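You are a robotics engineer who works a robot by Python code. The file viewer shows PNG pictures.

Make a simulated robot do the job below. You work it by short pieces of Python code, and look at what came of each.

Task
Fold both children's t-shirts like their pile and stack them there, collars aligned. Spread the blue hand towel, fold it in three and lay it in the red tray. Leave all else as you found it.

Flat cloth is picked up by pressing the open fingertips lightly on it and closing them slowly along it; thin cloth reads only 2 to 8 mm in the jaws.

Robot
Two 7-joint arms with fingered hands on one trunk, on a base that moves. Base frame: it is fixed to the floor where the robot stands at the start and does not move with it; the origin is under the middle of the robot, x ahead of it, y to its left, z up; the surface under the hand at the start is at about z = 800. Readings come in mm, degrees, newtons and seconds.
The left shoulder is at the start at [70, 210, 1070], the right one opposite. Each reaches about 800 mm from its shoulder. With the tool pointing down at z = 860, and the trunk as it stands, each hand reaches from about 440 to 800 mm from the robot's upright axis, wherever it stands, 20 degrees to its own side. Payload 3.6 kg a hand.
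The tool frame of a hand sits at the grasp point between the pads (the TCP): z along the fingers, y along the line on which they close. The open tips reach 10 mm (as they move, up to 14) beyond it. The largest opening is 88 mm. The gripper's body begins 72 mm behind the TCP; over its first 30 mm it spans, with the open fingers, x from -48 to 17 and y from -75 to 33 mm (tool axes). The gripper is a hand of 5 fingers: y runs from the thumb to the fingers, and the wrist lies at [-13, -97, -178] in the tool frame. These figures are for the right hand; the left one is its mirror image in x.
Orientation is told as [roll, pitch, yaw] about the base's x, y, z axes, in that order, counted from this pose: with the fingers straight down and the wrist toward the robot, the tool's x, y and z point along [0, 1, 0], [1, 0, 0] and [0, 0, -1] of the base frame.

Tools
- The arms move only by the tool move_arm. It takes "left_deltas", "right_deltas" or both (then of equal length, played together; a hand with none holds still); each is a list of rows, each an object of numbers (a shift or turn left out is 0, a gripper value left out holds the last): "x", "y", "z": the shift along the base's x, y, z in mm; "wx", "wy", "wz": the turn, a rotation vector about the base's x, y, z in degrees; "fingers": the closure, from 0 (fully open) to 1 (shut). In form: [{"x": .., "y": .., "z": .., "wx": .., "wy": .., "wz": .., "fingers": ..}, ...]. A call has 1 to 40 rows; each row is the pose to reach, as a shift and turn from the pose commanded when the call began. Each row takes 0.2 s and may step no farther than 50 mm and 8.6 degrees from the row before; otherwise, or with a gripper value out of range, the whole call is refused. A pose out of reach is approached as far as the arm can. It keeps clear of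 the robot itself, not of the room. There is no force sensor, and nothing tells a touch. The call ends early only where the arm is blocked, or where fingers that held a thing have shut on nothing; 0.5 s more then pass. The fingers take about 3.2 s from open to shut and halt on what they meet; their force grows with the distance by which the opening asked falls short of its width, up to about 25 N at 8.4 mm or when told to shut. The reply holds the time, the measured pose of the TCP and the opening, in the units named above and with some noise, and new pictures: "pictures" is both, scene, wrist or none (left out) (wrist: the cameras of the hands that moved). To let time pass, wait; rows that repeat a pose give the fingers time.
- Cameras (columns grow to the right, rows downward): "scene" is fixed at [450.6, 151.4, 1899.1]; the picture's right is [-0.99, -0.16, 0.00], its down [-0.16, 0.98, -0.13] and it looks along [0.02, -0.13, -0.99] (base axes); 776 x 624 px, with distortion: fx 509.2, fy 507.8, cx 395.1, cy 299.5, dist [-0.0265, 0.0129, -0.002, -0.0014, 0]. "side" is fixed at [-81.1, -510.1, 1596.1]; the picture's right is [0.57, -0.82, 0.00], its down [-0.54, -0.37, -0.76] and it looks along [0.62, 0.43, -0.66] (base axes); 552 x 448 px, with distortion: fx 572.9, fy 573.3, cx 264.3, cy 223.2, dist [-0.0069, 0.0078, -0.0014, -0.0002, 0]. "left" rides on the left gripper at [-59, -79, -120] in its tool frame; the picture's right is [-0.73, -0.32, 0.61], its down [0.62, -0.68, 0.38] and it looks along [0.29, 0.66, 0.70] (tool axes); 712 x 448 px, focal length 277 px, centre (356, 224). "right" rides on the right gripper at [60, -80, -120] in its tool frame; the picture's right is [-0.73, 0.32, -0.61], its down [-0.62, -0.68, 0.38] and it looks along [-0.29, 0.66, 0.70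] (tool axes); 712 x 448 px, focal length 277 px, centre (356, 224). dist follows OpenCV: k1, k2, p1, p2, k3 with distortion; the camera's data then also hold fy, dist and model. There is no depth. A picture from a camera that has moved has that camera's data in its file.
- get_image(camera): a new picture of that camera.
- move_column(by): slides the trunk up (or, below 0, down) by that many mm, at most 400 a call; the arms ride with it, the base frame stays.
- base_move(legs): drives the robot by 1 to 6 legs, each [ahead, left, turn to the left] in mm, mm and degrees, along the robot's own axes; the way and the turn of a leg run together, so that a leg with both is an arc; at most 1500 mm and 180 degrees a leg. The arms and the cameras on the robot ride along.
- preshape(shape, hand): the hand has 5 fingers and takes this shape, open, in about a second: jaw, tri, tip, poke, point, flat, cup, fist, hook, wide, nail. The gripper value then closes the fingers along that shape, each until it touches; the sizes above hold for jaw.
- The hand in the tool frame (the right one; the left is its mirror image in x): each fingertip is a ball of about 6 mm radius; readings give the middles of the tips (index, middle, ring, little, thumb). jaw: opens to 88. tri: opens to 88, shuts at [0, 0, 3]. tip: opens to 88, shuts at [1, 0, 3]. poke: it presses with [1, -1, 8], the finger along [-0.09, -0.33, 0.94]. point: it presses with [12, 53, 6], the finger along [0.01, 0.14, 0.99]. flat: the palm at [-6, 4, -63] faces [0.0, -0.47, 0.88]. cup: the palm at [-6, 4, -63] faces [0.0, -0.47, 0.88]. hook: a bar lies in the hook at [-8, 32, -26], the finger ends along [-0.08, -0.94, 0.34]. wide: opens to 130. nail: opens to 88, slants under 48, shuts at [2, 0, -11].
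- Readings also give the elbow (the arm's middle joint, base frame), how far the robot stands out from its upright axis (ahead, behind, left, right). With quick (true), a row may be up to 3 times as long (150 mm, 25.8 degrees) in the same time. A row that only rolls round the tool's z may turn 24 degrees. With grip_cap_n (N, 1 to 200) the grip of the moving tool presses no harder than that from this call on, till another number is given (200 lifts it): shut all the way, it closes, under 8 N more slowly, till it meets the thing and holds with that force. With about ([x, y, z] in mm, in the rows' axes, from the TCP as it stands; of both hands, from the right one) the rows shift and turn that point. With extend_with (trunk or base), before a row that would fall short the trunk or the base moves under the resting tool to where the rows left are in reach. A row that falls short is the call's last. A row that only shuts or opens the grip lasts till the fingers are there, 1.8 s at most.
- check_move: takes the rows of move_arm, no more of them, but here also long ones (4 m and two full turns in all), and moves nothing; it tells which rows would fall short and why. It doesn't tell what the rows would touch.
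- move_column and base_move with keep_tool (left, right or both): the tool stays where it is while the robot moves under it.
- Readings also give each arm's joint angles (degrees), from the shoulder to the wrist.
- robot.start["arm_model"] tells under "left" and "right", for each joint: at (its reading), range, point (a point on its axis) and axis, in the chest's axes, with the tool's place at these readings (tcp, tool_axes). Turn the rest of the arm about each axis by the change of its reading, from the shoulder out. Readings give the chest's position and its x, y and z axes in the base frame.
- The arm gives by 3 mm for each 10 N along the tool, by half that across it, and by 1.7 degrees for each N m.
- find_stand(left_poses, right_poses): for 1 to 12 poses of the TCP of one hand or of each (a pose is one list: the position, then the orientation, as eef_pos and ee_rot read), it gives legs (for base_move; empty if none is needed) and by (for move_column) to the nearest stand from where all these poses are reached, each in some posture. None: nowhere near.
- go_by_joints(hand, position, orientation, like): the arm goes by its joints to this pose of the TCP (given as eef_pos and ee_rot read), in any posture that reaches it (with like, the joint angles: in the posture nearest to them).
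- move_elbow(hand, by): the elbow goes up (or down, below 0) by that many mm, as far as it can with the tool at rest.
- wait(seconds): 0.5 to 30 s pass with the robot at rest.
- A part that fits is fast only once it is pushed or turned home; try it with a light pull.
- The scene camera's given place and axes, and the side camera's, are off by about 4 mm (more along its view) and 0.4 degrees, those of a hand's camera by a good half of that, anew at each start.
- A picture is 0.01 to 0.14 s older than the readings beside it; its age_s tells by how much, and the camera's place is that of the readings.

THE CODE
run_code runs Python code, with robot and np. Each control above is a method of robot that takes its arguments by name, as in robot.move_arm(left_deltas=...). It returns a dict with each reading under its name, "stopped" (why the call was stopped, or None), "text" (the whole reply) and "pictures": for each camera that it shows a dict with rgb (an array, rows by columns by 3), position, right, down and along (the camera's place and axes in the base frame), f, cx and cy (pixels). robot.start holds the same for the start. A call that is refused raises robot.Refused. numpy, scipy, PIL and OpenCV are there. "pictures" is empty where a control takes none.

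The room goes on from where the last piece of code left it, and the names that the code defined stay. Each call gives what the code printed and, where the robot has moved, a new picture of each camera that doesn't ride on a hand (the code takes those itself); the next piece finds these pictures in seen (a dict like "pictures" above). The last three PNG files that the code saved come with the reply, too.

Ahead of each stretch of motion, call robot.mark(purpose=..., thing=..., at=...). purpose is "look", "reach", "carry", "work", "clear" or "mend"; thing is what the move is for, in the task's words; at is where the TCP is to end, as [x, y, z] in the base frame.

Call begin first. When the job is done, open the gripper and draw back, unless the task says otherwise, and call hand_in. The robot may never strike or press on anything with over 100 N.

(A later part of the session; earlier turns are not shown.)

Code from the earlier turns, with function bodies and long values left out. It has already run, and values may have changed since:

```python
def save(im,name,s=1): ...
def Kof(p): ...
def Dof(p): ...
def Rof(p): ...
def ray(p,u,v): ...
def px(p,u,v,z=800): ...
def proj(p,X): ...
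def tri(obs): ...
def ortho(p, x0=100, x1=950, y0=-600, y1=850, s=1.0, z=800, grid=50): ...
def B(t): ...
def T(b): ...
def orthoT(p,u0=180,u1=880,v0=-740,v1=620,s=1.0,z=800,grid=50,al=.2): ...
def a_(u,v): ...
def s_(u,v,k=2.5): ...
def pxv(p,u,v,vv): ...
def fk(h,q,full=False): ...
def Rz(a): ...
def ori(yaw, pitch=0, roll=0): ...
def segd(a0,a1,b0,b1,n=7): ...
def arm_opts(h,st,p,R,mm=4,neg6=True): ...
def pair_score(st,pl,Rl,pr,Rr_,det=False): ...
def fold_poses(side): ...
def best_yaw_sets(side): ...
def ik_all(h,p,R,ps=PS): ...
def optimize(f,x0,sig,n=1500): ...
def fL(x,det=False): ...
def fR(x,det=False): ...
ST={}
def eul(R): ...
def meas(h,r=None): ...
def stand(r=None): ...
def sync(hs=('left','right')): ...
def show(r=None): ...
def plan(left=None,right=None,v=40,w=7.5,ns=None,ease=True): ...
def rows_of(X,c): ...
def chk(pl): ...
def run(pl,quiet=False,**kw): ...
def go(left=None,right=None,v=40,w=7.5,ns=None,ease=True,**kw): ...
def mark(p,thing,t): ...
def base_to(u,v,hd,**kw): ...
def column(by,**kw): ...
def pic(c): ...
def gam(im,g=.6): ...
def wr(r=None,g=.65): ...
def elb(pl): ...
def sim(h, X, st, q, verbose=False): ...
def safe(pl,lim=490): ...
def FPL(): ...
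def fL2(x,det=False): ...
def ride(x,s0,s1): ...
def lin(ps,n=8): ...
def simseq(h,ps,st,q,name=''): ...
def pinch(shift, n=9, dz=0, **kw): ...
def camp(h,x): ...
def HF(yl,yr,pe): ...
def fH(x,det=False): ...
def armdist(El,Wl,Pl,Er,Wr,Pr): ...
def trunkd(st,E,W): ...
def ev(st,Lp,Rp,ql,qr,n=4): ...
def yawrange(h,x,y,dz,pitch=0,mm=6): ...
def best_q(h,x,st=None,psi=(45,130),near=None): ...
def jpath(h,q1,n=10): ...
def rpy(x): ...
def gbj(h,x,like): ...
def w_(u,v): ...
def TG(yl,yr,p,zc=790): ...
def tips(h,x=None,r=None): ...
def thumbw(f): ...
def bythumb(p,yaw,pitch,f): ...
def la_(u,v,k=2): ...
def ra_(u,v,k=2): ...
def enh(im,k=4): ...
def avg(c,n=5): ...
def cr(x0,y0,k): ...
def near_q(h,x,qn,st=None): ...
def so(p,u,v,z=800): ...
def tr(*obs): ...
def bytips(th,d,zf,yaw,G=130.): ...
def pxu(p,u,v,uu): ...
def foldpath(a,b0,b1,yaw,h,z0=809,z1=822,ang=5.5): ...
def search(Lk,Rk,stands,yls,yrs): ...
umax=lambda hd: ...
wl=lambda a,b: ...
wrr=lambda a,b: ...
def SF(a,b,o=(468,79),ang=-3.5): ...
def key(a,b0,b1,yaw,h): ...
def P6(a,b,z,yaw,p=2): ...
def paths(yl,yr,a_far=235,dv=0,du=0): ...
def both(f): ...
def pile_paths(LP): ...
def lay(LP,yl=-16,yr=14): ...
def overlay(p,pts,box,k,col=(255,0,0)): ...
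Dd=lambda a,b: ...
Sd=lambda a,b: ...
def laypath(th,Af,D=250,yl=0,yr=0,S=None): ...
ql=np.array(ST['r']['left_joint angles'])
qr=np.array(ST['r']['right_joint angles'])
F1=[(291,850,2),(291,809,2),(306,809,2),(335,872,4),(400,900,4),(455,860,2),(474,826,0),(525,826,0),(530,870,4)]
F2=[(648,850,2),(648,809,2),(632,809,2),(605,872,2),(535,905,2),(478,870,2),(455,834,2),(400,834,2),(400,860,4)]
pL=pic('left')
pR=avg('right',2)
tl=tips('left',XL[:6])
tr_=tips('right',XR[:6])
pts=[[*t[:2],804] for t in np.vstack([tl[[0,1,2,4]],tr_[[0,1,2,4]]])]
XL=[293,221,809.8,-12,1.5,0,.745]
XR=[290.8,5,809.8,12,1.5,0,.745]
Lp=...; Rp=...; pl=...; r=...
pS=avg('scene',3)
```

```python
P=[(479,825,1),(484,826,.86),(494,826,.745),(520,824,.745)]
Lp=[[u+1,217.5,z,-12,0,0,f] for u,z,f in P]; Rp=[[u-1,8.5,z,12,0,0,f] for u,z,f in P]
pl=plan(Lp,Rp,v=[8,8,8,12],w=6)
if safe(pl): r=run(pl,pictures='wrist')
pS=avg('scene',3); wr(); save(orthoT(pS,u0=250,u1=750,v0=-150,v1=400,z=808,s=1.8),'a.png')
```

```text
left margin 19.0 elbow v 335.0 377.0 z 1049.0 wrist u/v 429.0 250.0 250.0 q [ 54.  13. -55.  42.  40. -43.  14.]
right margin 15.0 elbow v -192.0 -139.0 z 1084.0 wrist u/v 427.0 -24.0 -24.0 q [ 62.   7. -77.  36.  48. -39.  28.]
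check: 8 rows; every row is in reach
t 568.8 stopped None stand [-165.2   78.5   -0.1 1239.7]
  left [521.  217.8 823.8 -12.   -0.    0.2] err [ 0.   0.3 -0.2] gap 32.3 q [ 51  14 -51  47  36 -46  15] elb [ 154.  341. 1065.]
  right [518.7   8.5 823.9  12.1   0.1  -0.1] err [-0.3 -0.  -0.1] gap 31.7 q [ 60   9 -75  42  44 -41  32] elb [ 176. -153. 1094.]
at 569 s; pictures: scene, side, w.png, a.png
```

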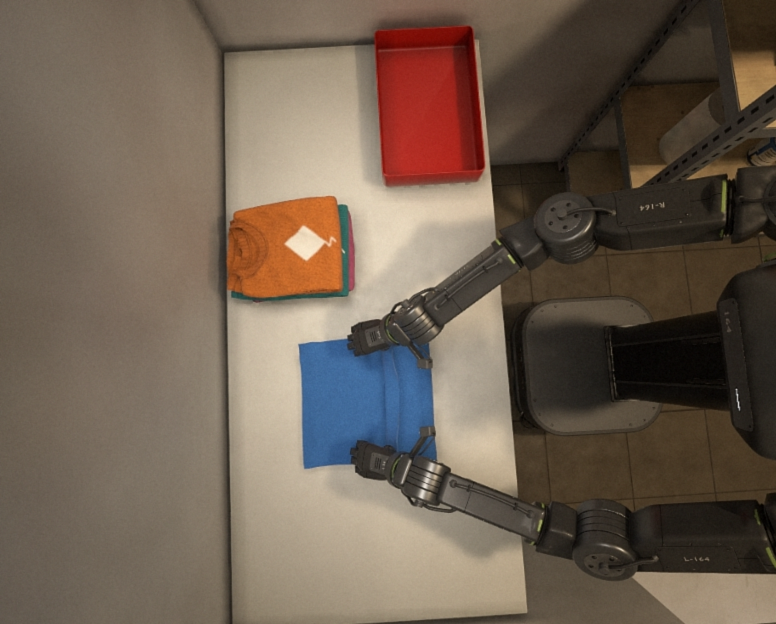

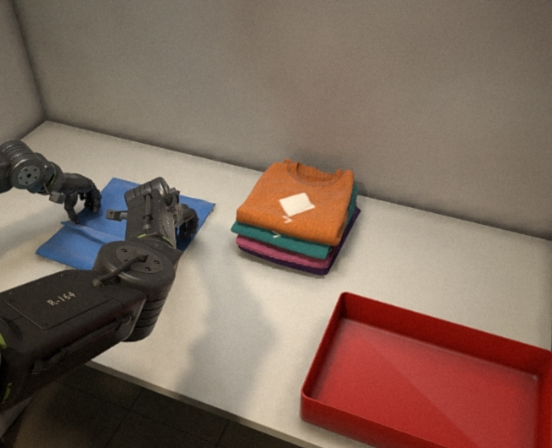

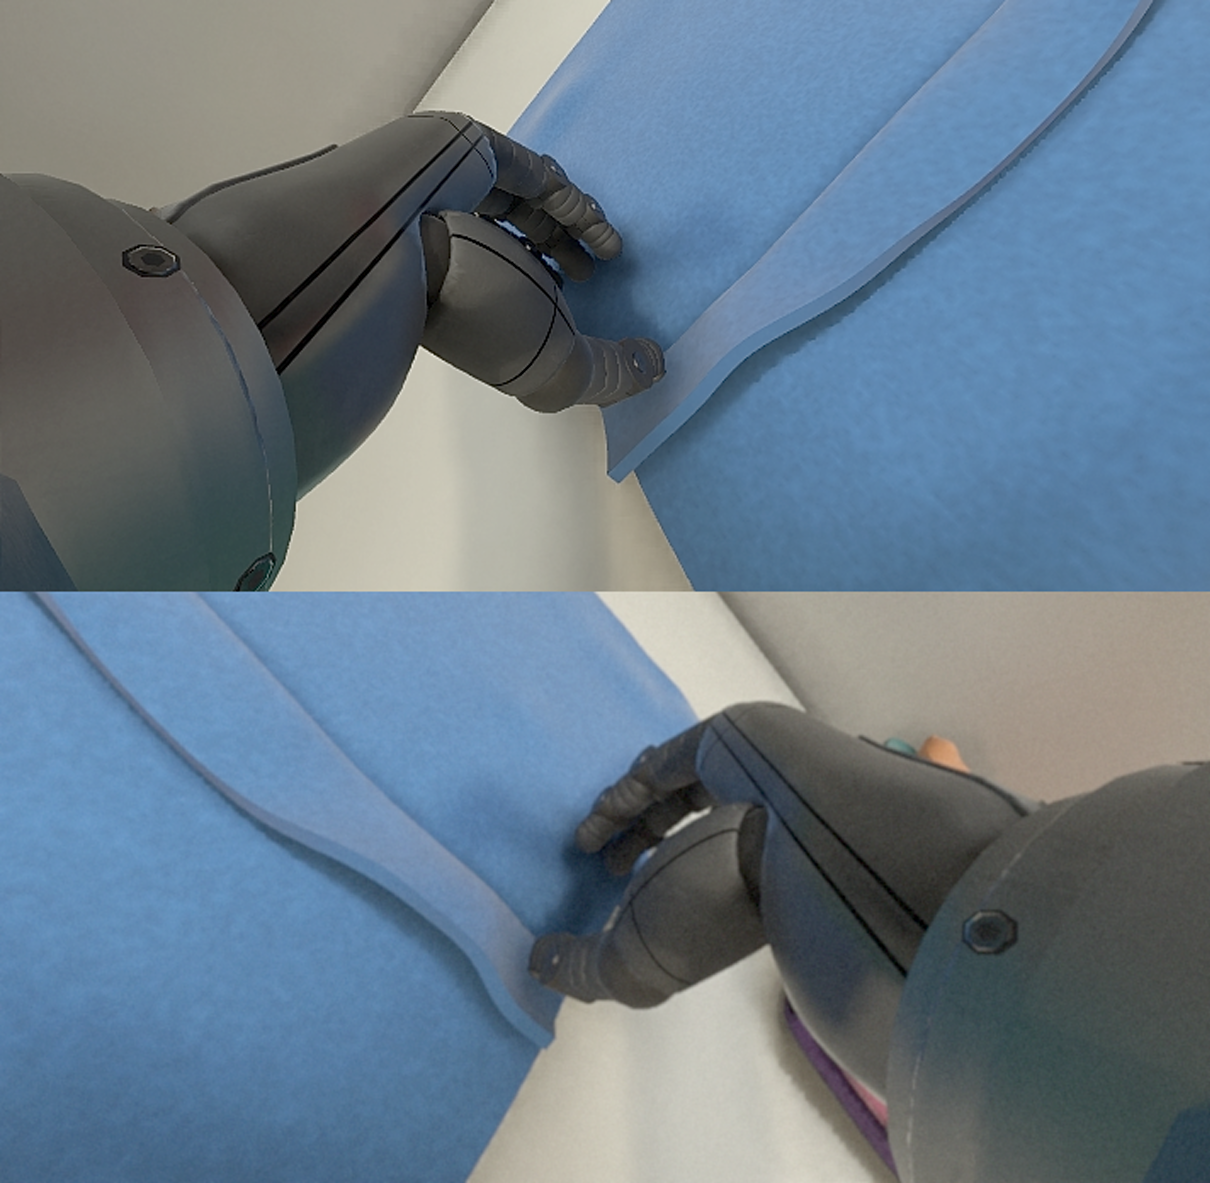

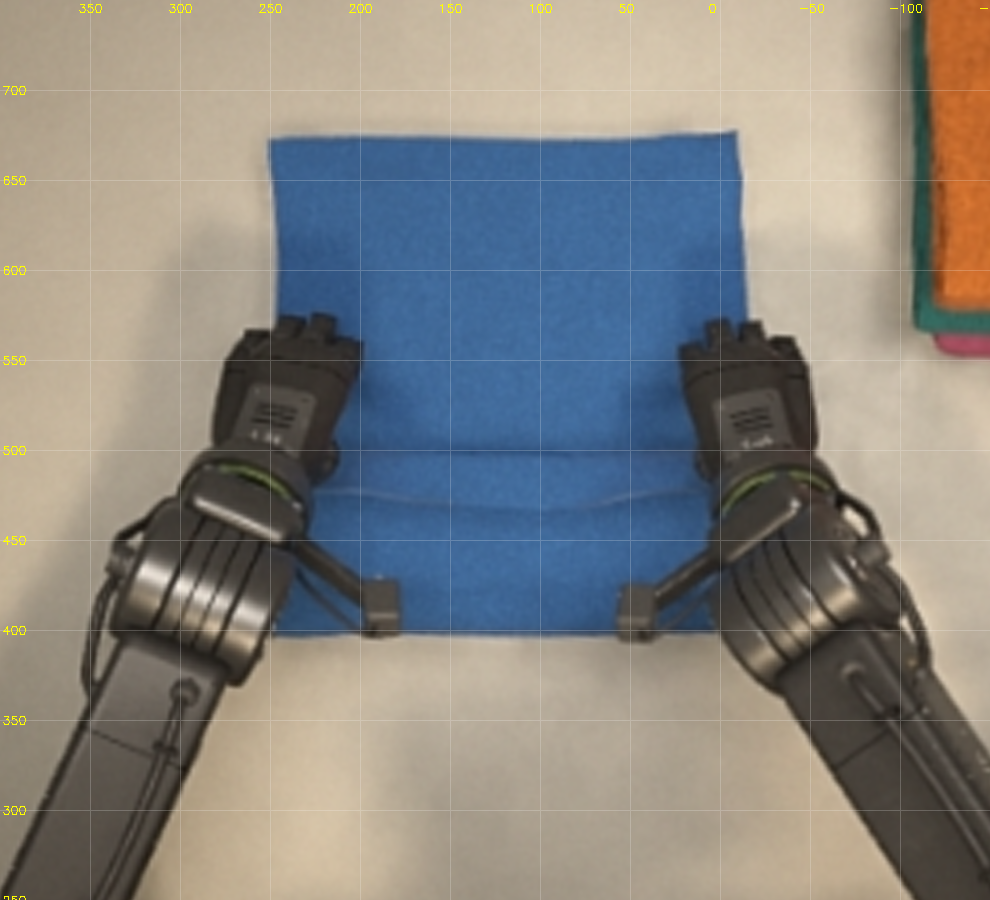

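```python
r=go([[530,217.5,823,-12,3,0,.745],[534,217.5,845,-12,8,0,.745]],[[528,8.5,823,12,3,0,.745],[532,8.5,845,12,8,0,.745]],v=[8,14],pictures='wrist')
pS=avg('scene',3); wr(); save(orthoT(pS,u0=250,u1=750,v0=-150,v1=400,z=808,s=1.8),'a.png')
```

```text
t 570.4 stopped None stand [-165.2   78.5   -0.1 1239.6]
  left [533.7 217.4 845.4 -12.    8.1   0.1] err [-0.3 -0.1  0.4] gap 32.3 q [ 49  17 -50  54  31 -41  20] elb [ 144.  357. 1057.]
  right [530.9   8.5 845.4  12.1   8.   -0.2] err [-1.1  0.   0.4] gap 31.7 q [ 60  13 -78  51  34 -37  43] elb [ 174. -176. 1095.]
at 570 s; pictures: scene, side, w.png, a.png
```

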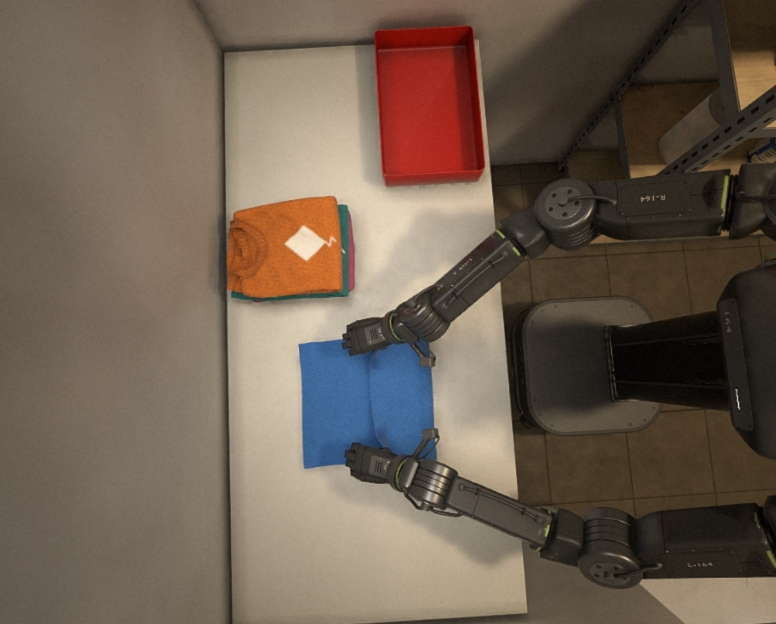

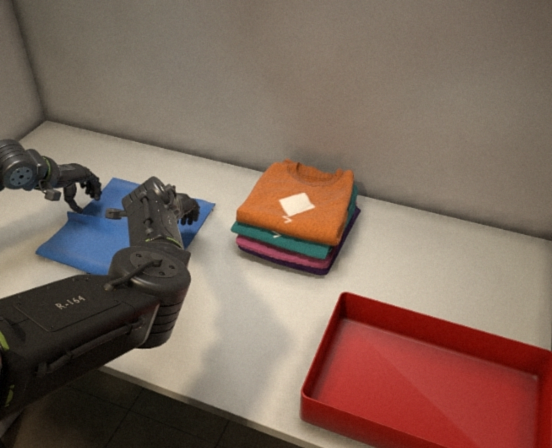

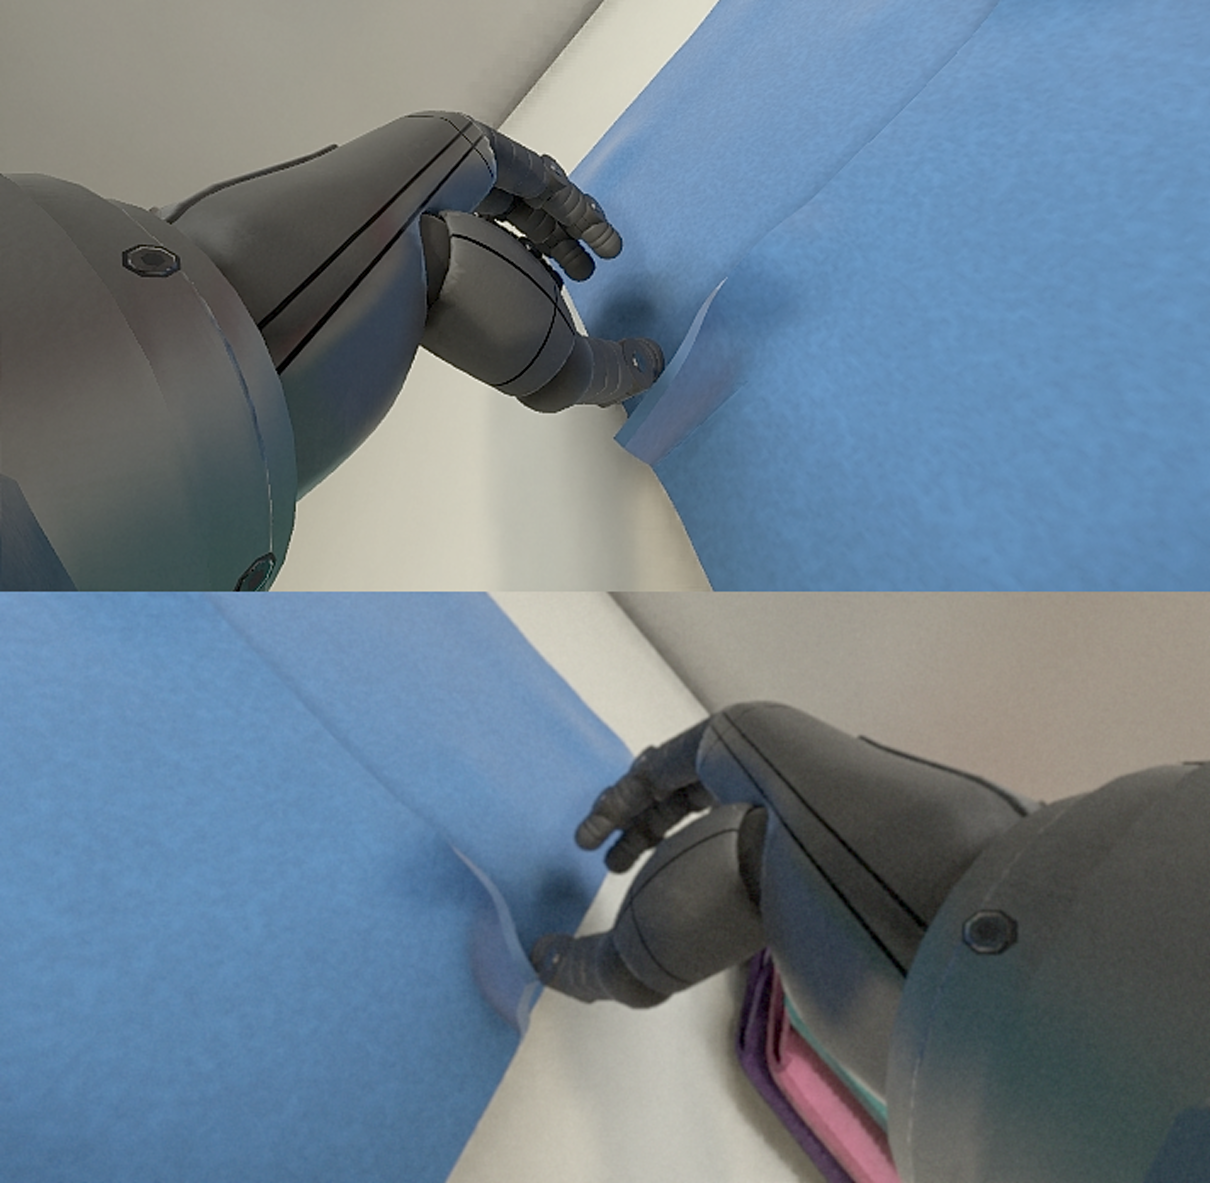

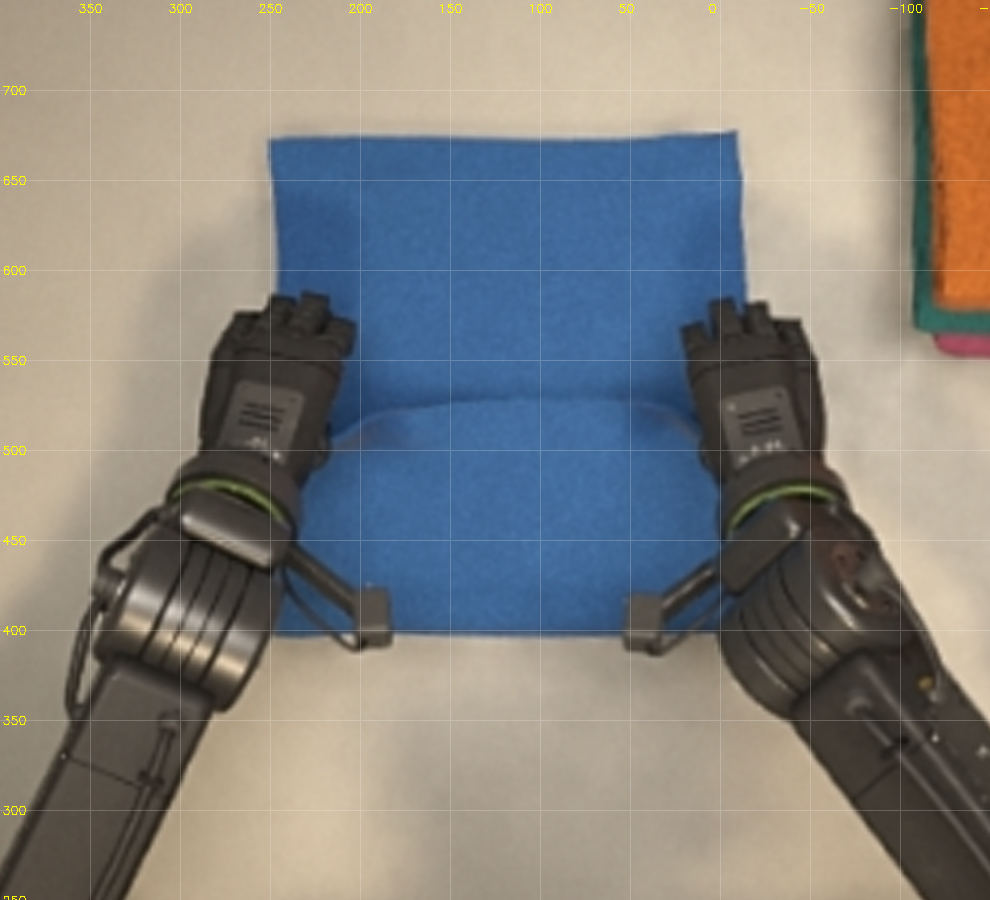

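```python
mark('reach','blue hand towel',[650,118,810])
r=base_to(-42,80,0)
pS=avg('scene',3); save(orthoT(pS,u0=300,u1=750,v0=-150,v1=400,z=808,s=1.8),'b.png')
pL=pic('left');pR=avg('right',2)
XL=[647,224,809.8,-8,1.5,0,.745]; XR=[648,14,809.8,8,1.5,0,.745]
tl=tips('left',XL[:6]); tr_=tips('right',XR[:6]); print(tl,tr_)
pts=[[*t[:2],804] for t in np.vstack([tl[[0,1,2,4]],tr_[[0,1,2,4]]])]
save(np.hstack([overlay(pL,pts,(300,150,560,420),3),overlay(pR,pts,(152,150,412,420),3)]),'a.png')
```

```text
t 572.5 stopped None stand [ -44.3   78.6   -0.1 1239.7]
  left [652.1 220.  845.6 -11.9   8.1   0.1] err [0. 0. 0.] gap 32.3 q [ 49  17 -50  54  31 -41  20] elb [ 263.  359. 1057.]
  right [649.5  10.6 845.9  12.2   8.   -0.2] err [0. 0. 0.] gap 31.7 q [ 60  13 -78  51  34 -37  43] elb [ 293. -175. 1095.]
[[668.7 215.8 807.5]
 [670.1 229.1 807.9]
 [673.  244.5 810.4]
 [675.7 254.8 819.9]
 [624.1 227.6 807.2]] [[668.4  22.2 806.9]
 [671.    8.4 807.7]
 [673.   -5.5 808.9]
 [676.3 -18.5 820.1]
 [624.9  11.  805.6]]
at 573 s; pictures: scene, side, b.png, a.png
```

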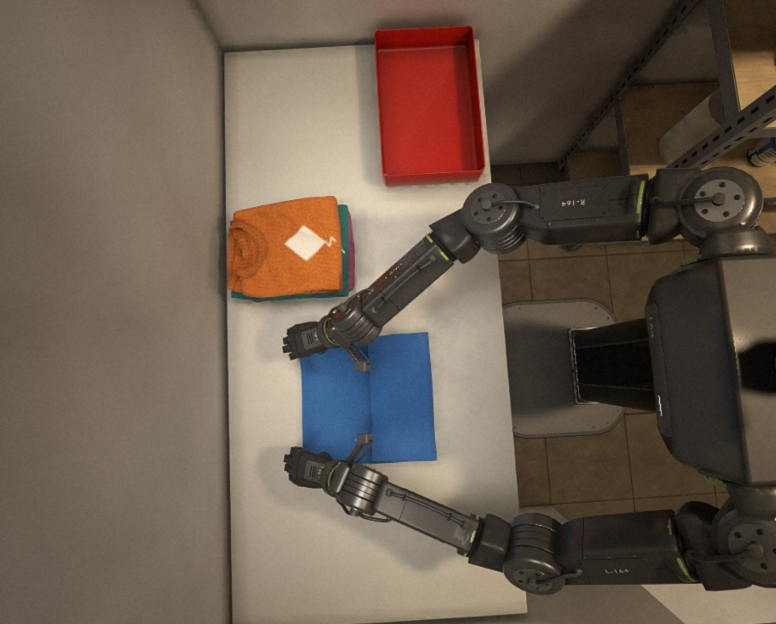

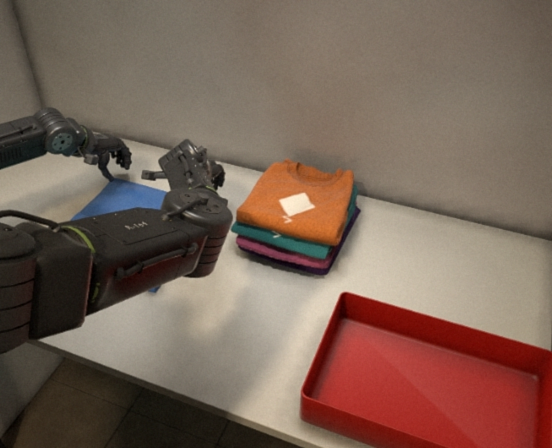

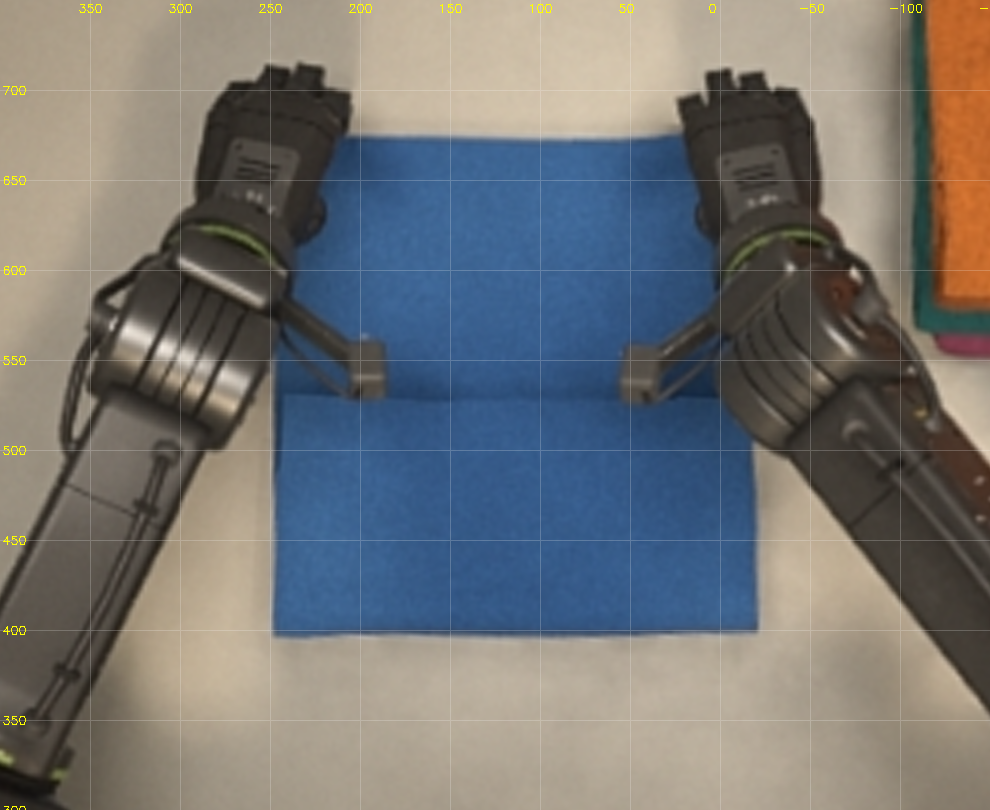

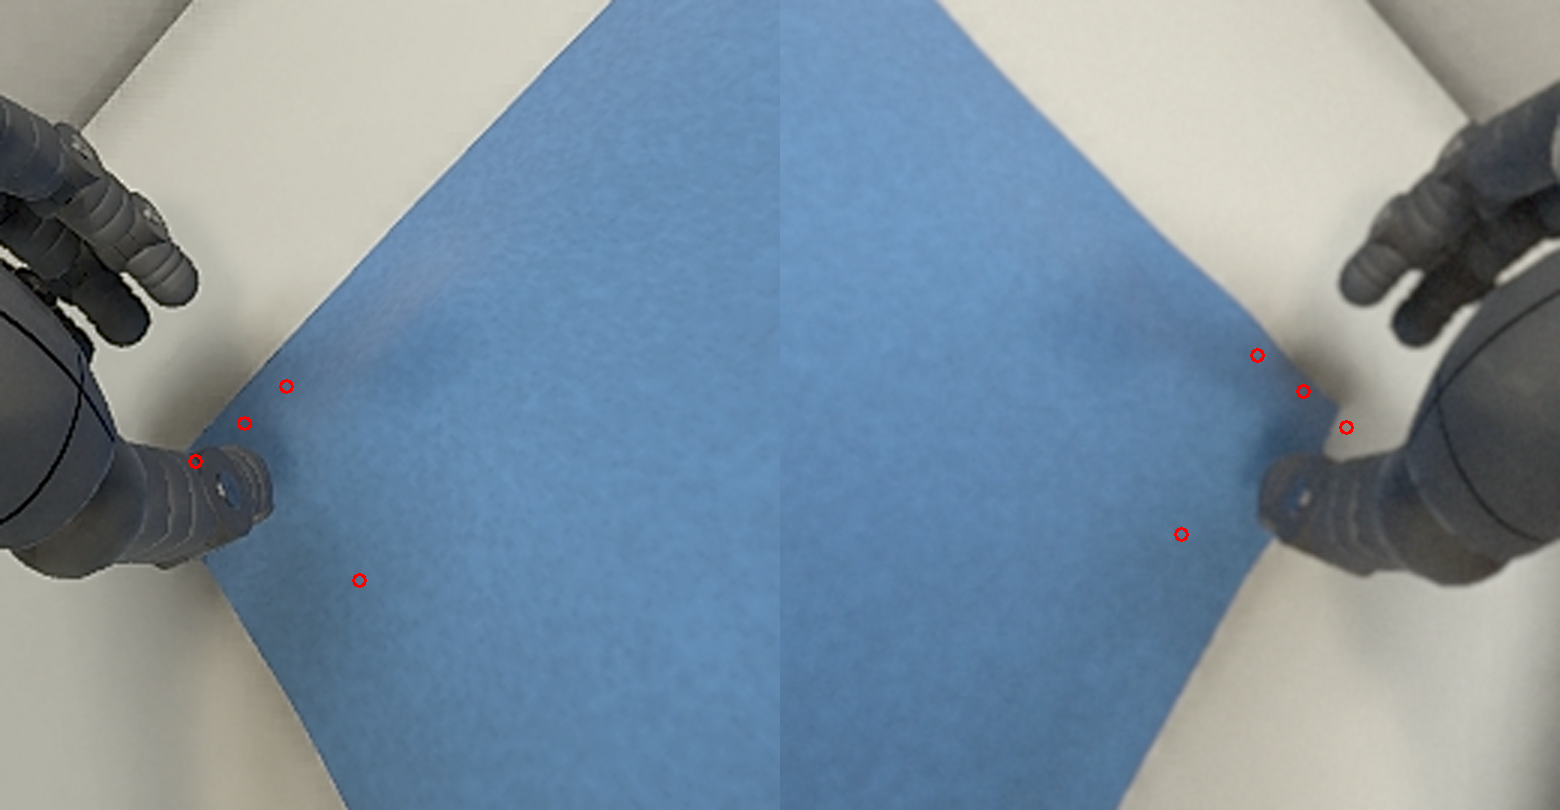

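```python
XL=[648,224,809.6,-9,1.5,0,.745]; XR=[646.5,16,809.6,9,1.5,0,.745]
pl=plan([[649,223,824,-9,2.5,0,.745],XL],[[647,15,824,9,2.5,0,.745],XR],v=[14,7],w=6)
if safe(pl):
    r=run(pl)
    mark('work','blue hand towel',[450,115,829])
    r=pinch(dict(left=-17,right=-17),n=8,grip_cap_n=15)
    if min(r['left_finger_gap'],r['right_finger_gap'])>4:
        P=[(621,840,2,0),(588,873,3,1),(538,889,4,3),(488,871,3,4),(461,845,1,5),(451,829,0,5)]
        Lp=[[u+.5,227-d,z,-11,p,0,1] for u,z,p,d in P]; Rp=[[u,13-d,z,11,p,0,1] for u,z,p,d in P]
        pl=plan(Lp,Rp,v=[14,20,22,22,16,10],w=6)
        if safe(pl): r=run(pl,pictures='wrist')
pS=avg('scene',3); wr(); save(orthoT(pS,u0=250,u1=750,v0=-150,v1=400,z=812,s=1.8),'a.png')
```

```text
left margin 15.0 elbow v 321.0 345.0 z 1060.0 wrist u/v 550.0 252.0 255.0 q [ 52.  10. -49.  37.  34. -40.  14.]
right margin 9.0 elbow v -155.0 -106.0 z 1096.0 wrist u/v 548.0 -21.0 -12.0 q [ 61.   1. -78.  26.  48. -34.  29.]
check: 5 rows; every row is in reach
t 574.1 stopped None stand [ -44.3   78.6   -0.1 1239.8]
  left [648.3 223.3 812.3  -9.1   1.5  -0.2] err [ 0.3 -0.7  2.7] gap 32.8 q [ 52  11 -50  40  34 -41  16] elb [ 277.  326. 1067.]
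  right [646.9  16.5 812.8   9.1   1.8   0. ] err [0.4 0.5 3.2] gap 32.6 q [ 61   3 -76  32  43 -36  33] elb [ 296. -121. 1095.]
t 576.9 stopped None stand [ -44.3   78.6   -0.1 1239.7]
  left [632.1 225.6 811.6  -9.2   1.7  -0.2] err [ 0.9 -1.1  2. ] gap 8.4 q [ 48  15 -50  50  31 -44  20] elb [ 261.  349. 1052.]
  right [631.4  13.4 811.8   9.1   1.5   0.1] err [1.7 0.1 2.2] gap 9.9 q [ 59   9 -77  44  38 -40  41] elb [ 292. -152. 1087.]
left [[-5.0, 10.6, 2.3], [8.4, 8.5, 2.8], [23.4, 5.1, -0.2], [35.2, 6.2, -10.2], [-2.3, -2.8, 0.0]]
right [[6.1, 11.4, 3.3], [-9.4, 10.5, 2.4], [-22.6, 6.3, 0.4], [-35.7, 7.7, -9.9], [2.2, -3.1, 0.7]]
left margin 14.0 elbow v 348.0 442.0 z 996.0 wrist u/v 532.0 253.0 259.0 q [ 20.  33. -42. 105.  17. -66.  36.]
right margin 16.0 elbow v -279.0 -151.0 z 1062.0 wrist u/v 531.0 -24.0 -16.0 q [ 48.  34. -81. 102.  19. -64.  66.]
check: 15 rows; every row is in reach
t 580.6 stopped None stand [ -44.3   78.6   -0.1 1240.6]
  left [451.4 221.8 829.3 -10.9   0.1  -0.1] err [-0.1 -0.2  0.3] gap 7.9 q [ 24  37 -49 106  18 -64  42] elb [ 147.  457. 1014.]
  right [450.7   7.8 829.1  10.8   0.1   0. ] err [-0.3 -0.2  0.1] gap 7.7 q [ 48  34 -81 103  18 -65  67] elb [ 227. -281. 1062.]
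at 581 s; pictures: scene, side, w.png, a.png
```

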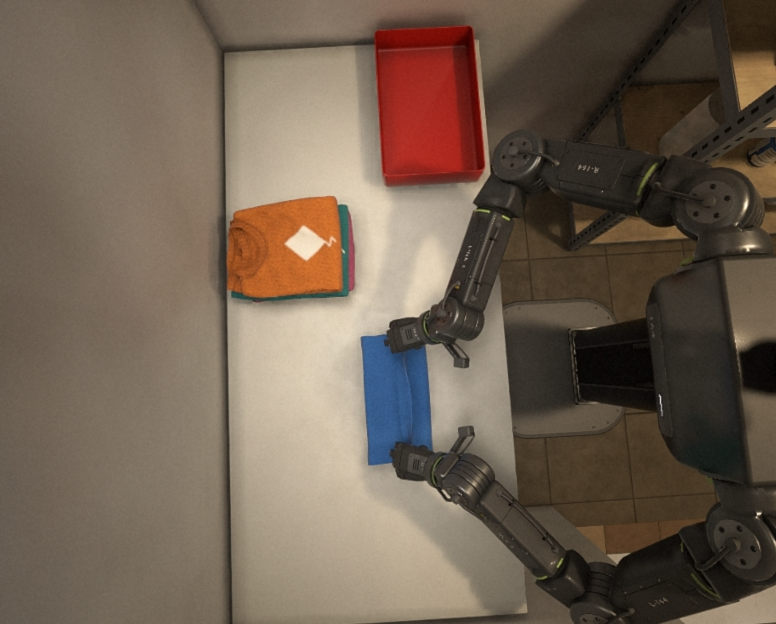

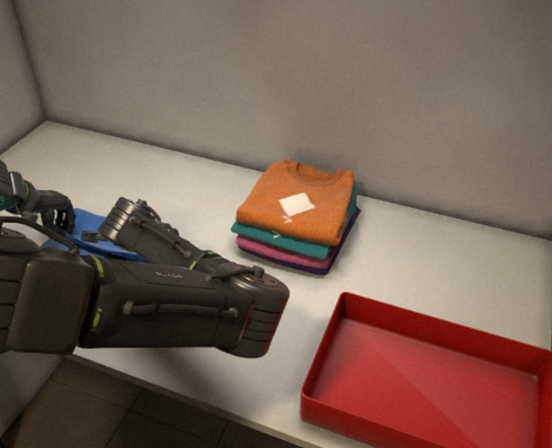

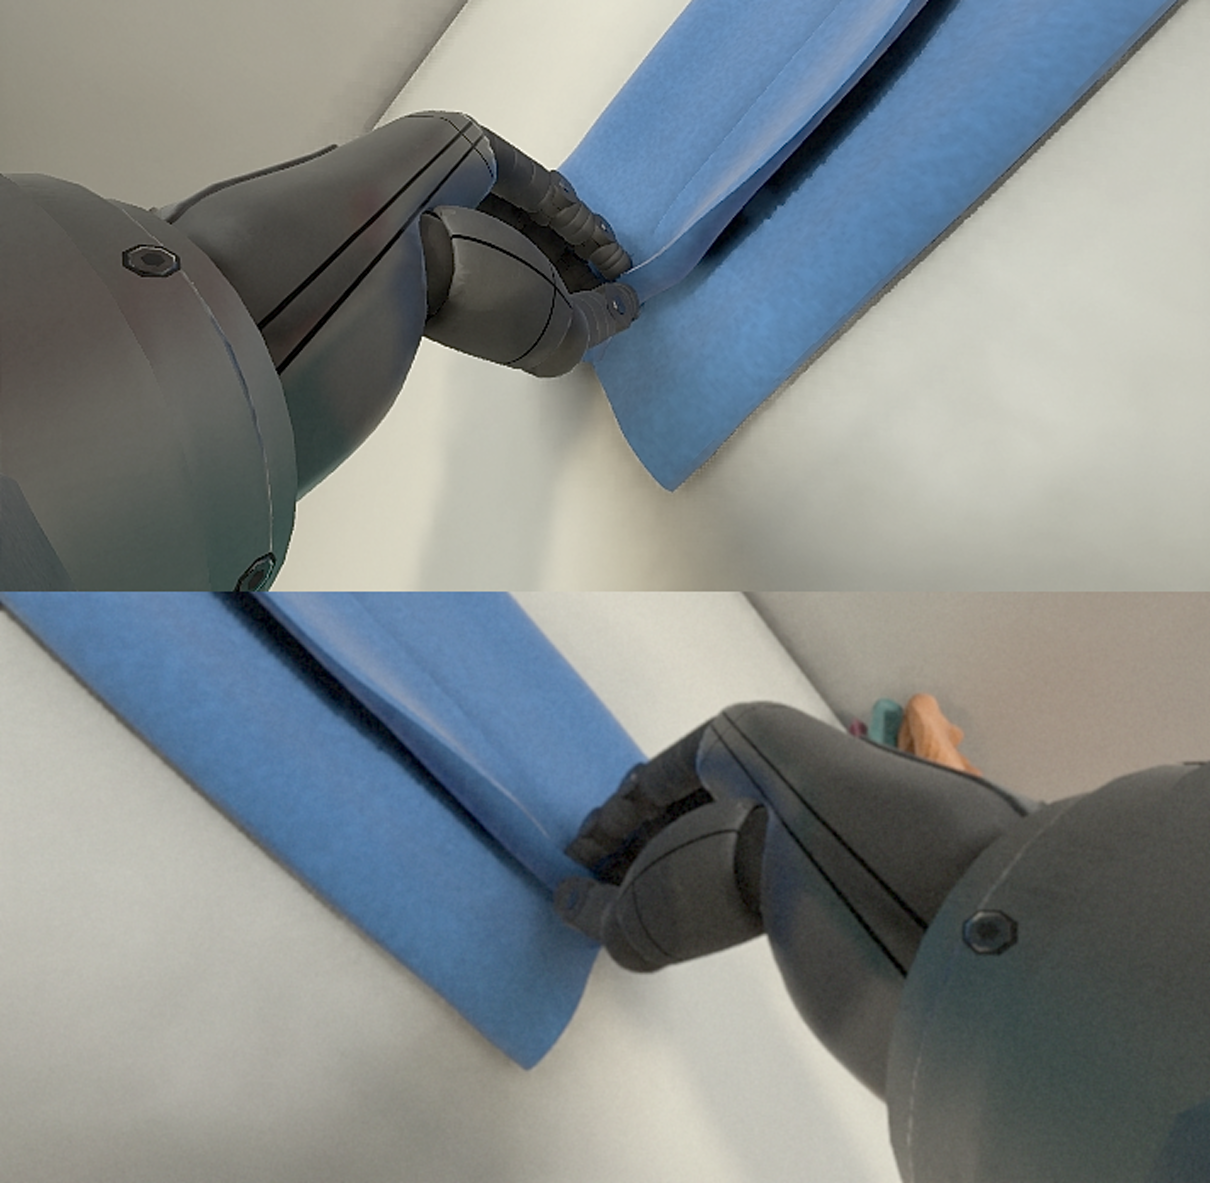

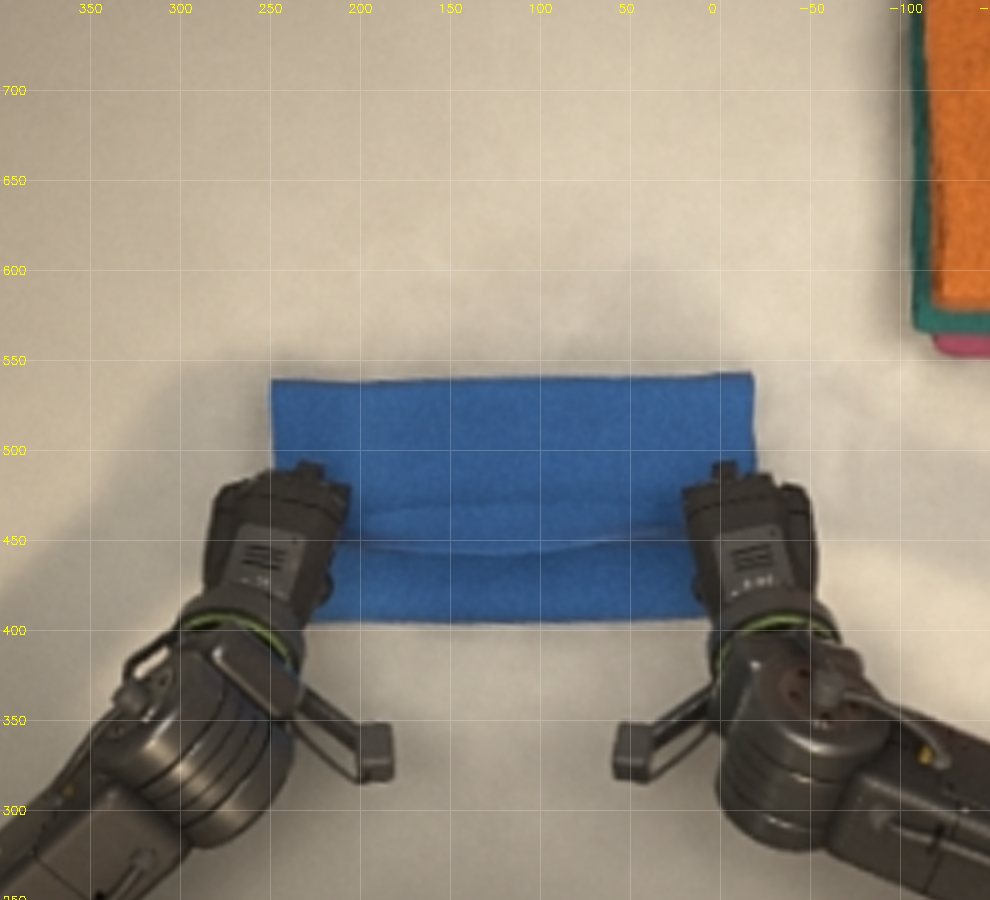

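```python
P=[(446,830,0,.86),(436,830,0,.745),(408,829,0,.745),(396,828,1,.745),(390,850,4,.745)]
Lp=[[u+.5,221,z,-11,p,0,f] for u,z,p,f in P]; Rp=[[u,9,z,11,p,0,f] for u,z,p,f in P]
pl=plan(Lp,Rp,v=[8,8,12,9,14],w=6)
if safe(pl): r=run(pl,pictures='wrist')
pS=avg('scene',3); wr(); save(orthoT(pS,u0=250,u1=750,v0=-150,v1=400,z=812,s=1.8),'a.png')
```

```text
left margin 14.0 elbow v 455.0 480.0 z 1008.0 wrist u/v 358.0 252.0 254.0 q [ 13.  42. -46. 121.  10. -67.  48.]
right margin 9.0 elbow v -303.0 -278.0 z 1059.0 wrist u/v 358.0 -24.0 -22.0 q [ 46.  39. -85. 118.   9. -72.  76.]
check: 11 rows; every row is in reach
t 583.4 stopped None stand [ -44.3   78.6   -0.1 1239.4]
  left [390.6 221.1 849.9 -10.8   4.    0.1] err [ 0.1  0.1 -0.1] gap 31.9 q [ 16  44 -49 122   9 -67  50] elb [ 106.  487. 1017.]
  right [390.    8.5 850.1  10.7   4.    0.1] err [-0.  -0.5  0.1] gap 30.8 q [ 43  39 -82 119   8 -73  75] elb [ 203. -304. 1056.]
at 583 s; pictures: scene, side, w.png, a.png
```

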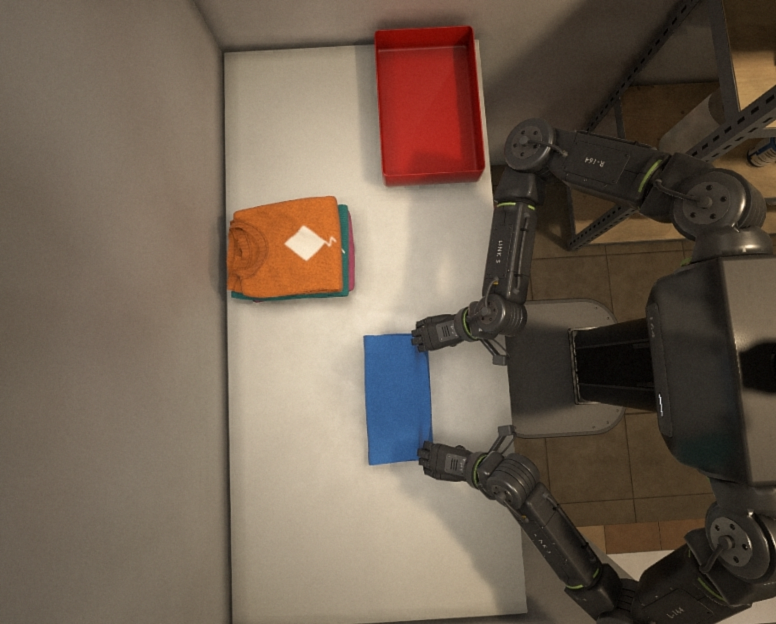

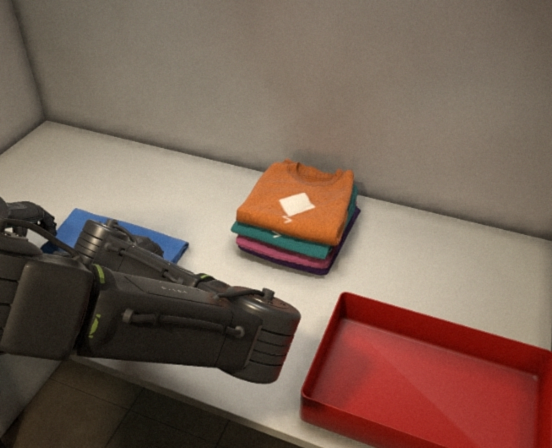

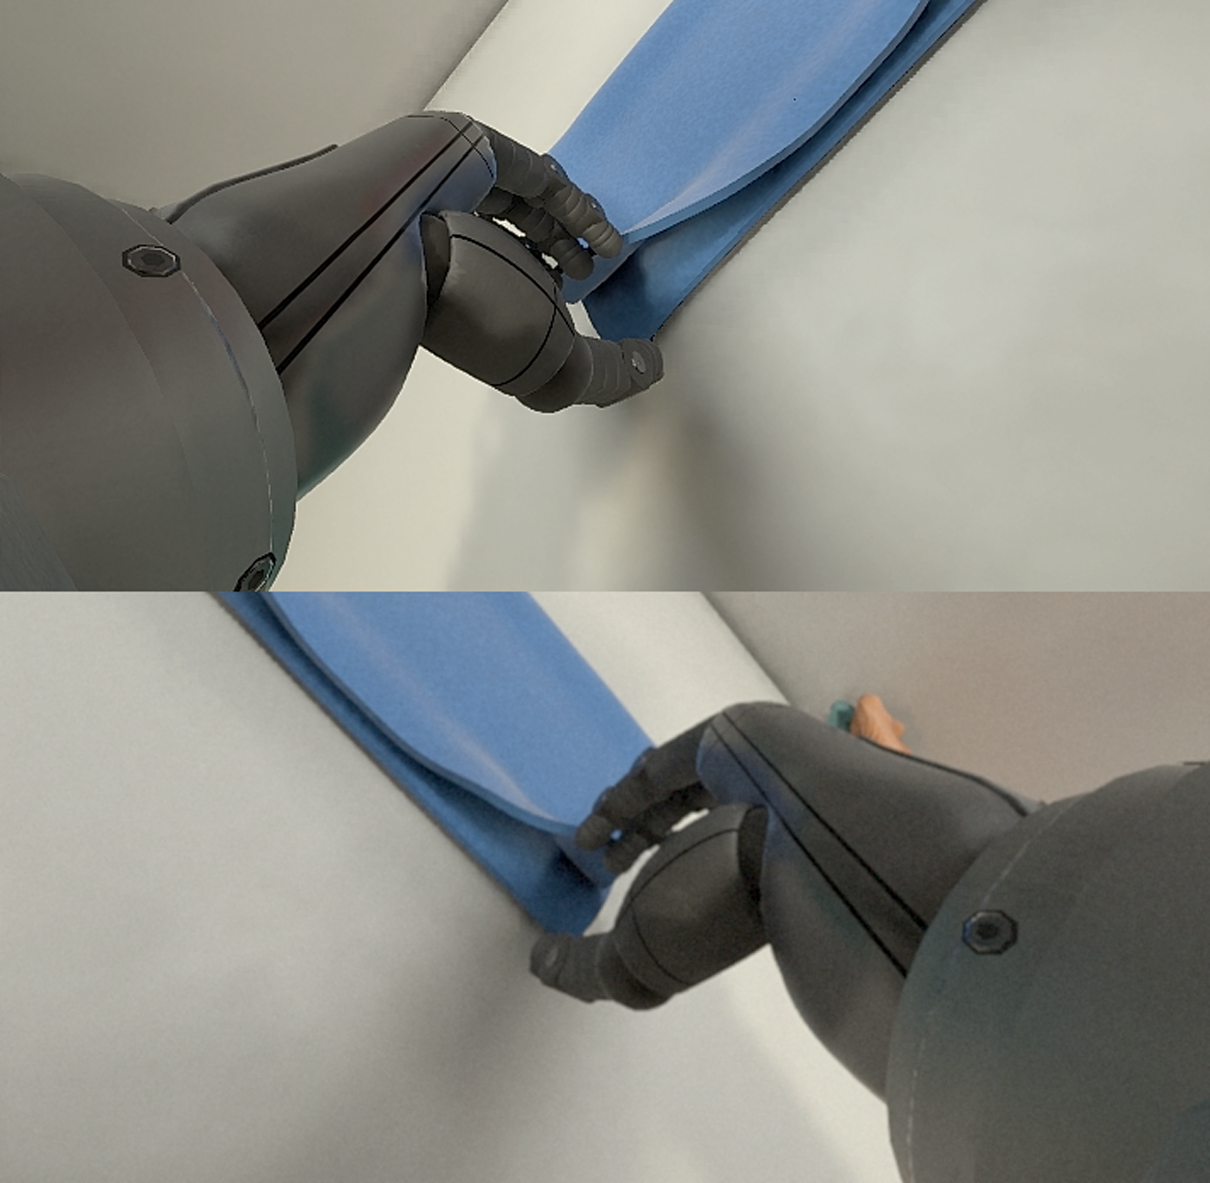

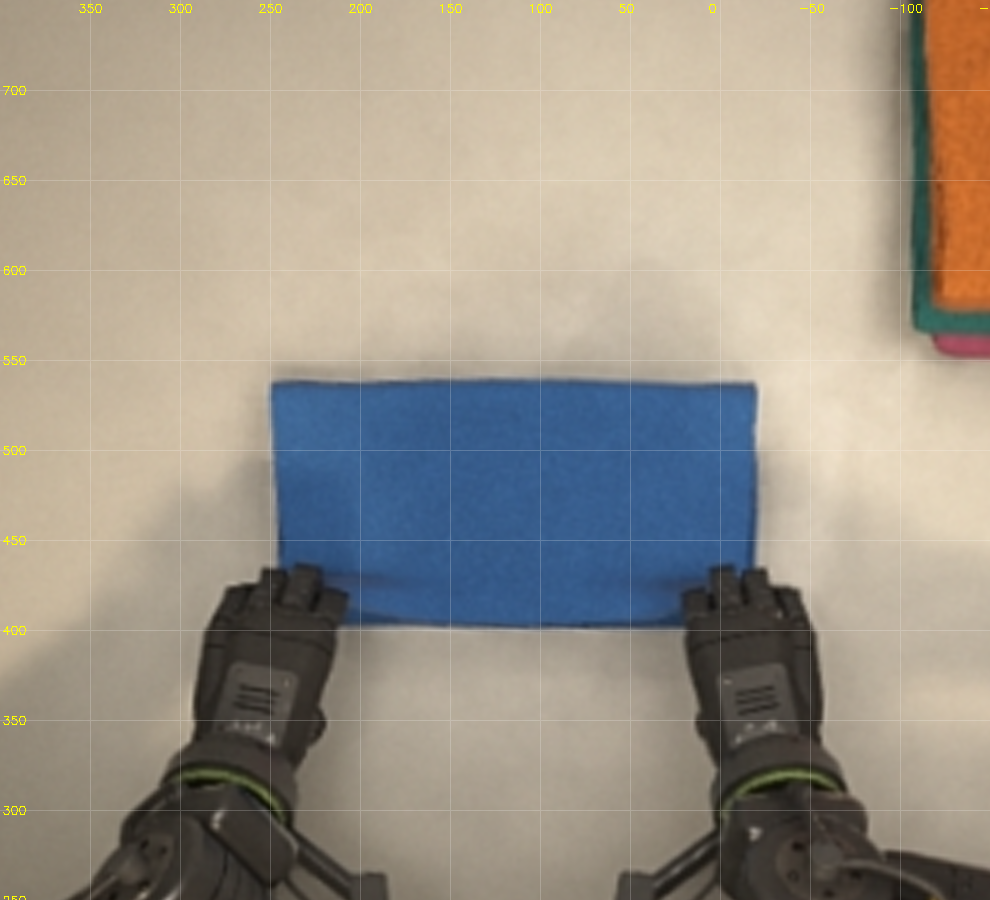

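```python
def shelfd(st):
    p=Rz(st[2]).T@np.array([-229-st[0],-371-st[1],0]); R=90
    q=np.abs([p[0]+12,p[1]])-[258-R,222-R]; return np.linalg.norm(np.maximum(q,0))+min(max(q),0)-R
def traypath(vc,d,yl,yr,LP): return [[u,vc+d/2,z,yl,p,0,1] for u,z,p in LP],[[u,vc-d/2,z,yr,p,0,1] for u,z,p in LP]
LP=[(300,990,30),(296,905,22),(345,880,12),(388,845,5),(398,830,2),(420,838,2)]
ql0=np.array([40,35,-55,110,20,-60,40.]); qr0=np.array([50,25,-65,100,20,-60,50.])
import time; t0=time.time(); res=[]
for hd in (-20,-28,-36):
  for u0 in (-140,-100,-60):
    for v0 in (-60,-100,-140):
      st=np.array([u0,v0,hd,1240.])
      if shelfd(st)<45: continue
      for yl,yr in ((-35,-3),(-48,-8)):
        e=ev(st,*traypath(-515,135,yl,yr,LP),ql0,qr0,n=1)
        if e: res.append((round(e[0],1),st,yl,yr,int(shelfd(st)),e[1],e[2].round(),e[3].round()))
for x in sorted(res,key=lambda x:-x[0])[:12]: print(*x)
print(time.time()-t0)
```

```text
9.1 [-100. -100.  -28. 1240.] -48 -8 77 {'ml': 10, 'mr': 20, 'wall': 27, 'arm': 113, 'trunk': 97, 'low': 111} [ 51.  -2. -62.  52.  22. -51.  34.] [ 64.  24. -82.  46.  72. -32.   5.]
9.1 [ -60.  -60.  -28. 1240.] -48 -8 131 {'ml': 9, 'mr': 24, 'wall': 65, 'arm': 113, 'trunk': 74, 'low': 109} [ 49. -12. -55.  45.  12. -52.  33.] [ 58.  32. -72.  52.  70. -35.  -2.]
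8.6 [-100.  -60.  -28. 1240.] -48 -8 113 {'ml': 8, 'mr': 11, 'wall': 67, 'arm': 112, 'trunk': 97, 'low': 124} [ 56. -14. -57.  29.  22. -43.  28.] [ 61.  18. -62.  30.  73. -36. -19.]
6.4 [ -60. -100.  -28. 1240.] -48 -8 96 {'ml': 6, 'mr': 28, 'wall': 25, 'arm': 113, 'trunk': 72, 'low': 96} [ 45.  -1. -60.  62.  15. -57.  37.] [ 64.  34. -88.  62.  64. -31.  18.]
5.8 [-100. -100.  -20. 1240.] -48 -8 76 {'ml': 5, 'mr': 29, 'wall': 20, 'arm': 113, 'trunk': 75, 'low': 109} [ 54. -17. -60.  32.  24. -43.  24.] [ 55.  38. -69.  60.  59. -36.  12.]
5.6 [ -60. -100.  -20. 1240.] -48 -8 90 {'ml': 10, 'mr': 24, 'wall': 16, 'arm': 113, 'trunk': 67, 'low': 104} [ 49. -13. -64.  48.  18. -51.  33.] [ 63.  48. -89.  72.  59. -29.  28.]
4.8 [ -60.  -60.  -36. 1240.] -48 -8 128 {'ml': 4, 'mr': 13, 'wall': 75, 'arm': 113, 'trunk': 78, 'low': 99} [ 44.  -0. -51.  60.  10. -58.  37.] [ 64.  15. -78.  34.  82. -34. -16.]
2.5 [ -60. -100.  -36. 1240.] -48 -8 96 {'ml': 2, 'mr': 22, 'wall': 44, 'arm': 113, 'trunk': 76, 'low': 89} [ 41.   9. -54.  73.  13. -62.  40.] [ 62.  19. -79.  49.  67. -35.   3.]
1.9 [-100. -100.  -36. 1240.] -48 -8 73 {'ml': 6, 'mr': 1, 'wall': 41, 'arm': 110, 'trunk': 102, 'low': 104} [ 46.  10. -57.  65.  20. -56.  38.] [ 65.   0. -69.  14.  80. -34. -25.]
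1.8 [ -60.  -60.  -28. 1240.] -35 -3 131 {'ml': 1, 'mr': 22, 'wall': 59, 'arm': 107, 'trunk': 30, 'low': 95} [ 46. -17. -46.  42.  -4. -57.  45.] [  70.   32. -100.   49.  100.  -25.  -14.]
1.5 [-100. -100.  -28. 1240.] -35 -3 77 {'ml': 1, 'mr': 19, 'wall': 27, 'arm': 107, 'trunk': 42, 'low': 87} [ 43. -10. -43.  50.  -1. -58.  39.] [ 59.  23. -69.  43.  72. -36. -11.]
1.5 [ -60. -100.  -28. 1240.] -35 -3 96 {'ml': 1, 'mr': 29, 'wall': 25, 'arm': 108, 'trunk': 0, 'low': 72} [ 39.  -9. -47.  60.  -4. -64.  43.] [ 57.  33. -73.  60.  66. -36.   1.]
0.35517430305480957
at 583 s; pictures: none, as the robot has not moved
```

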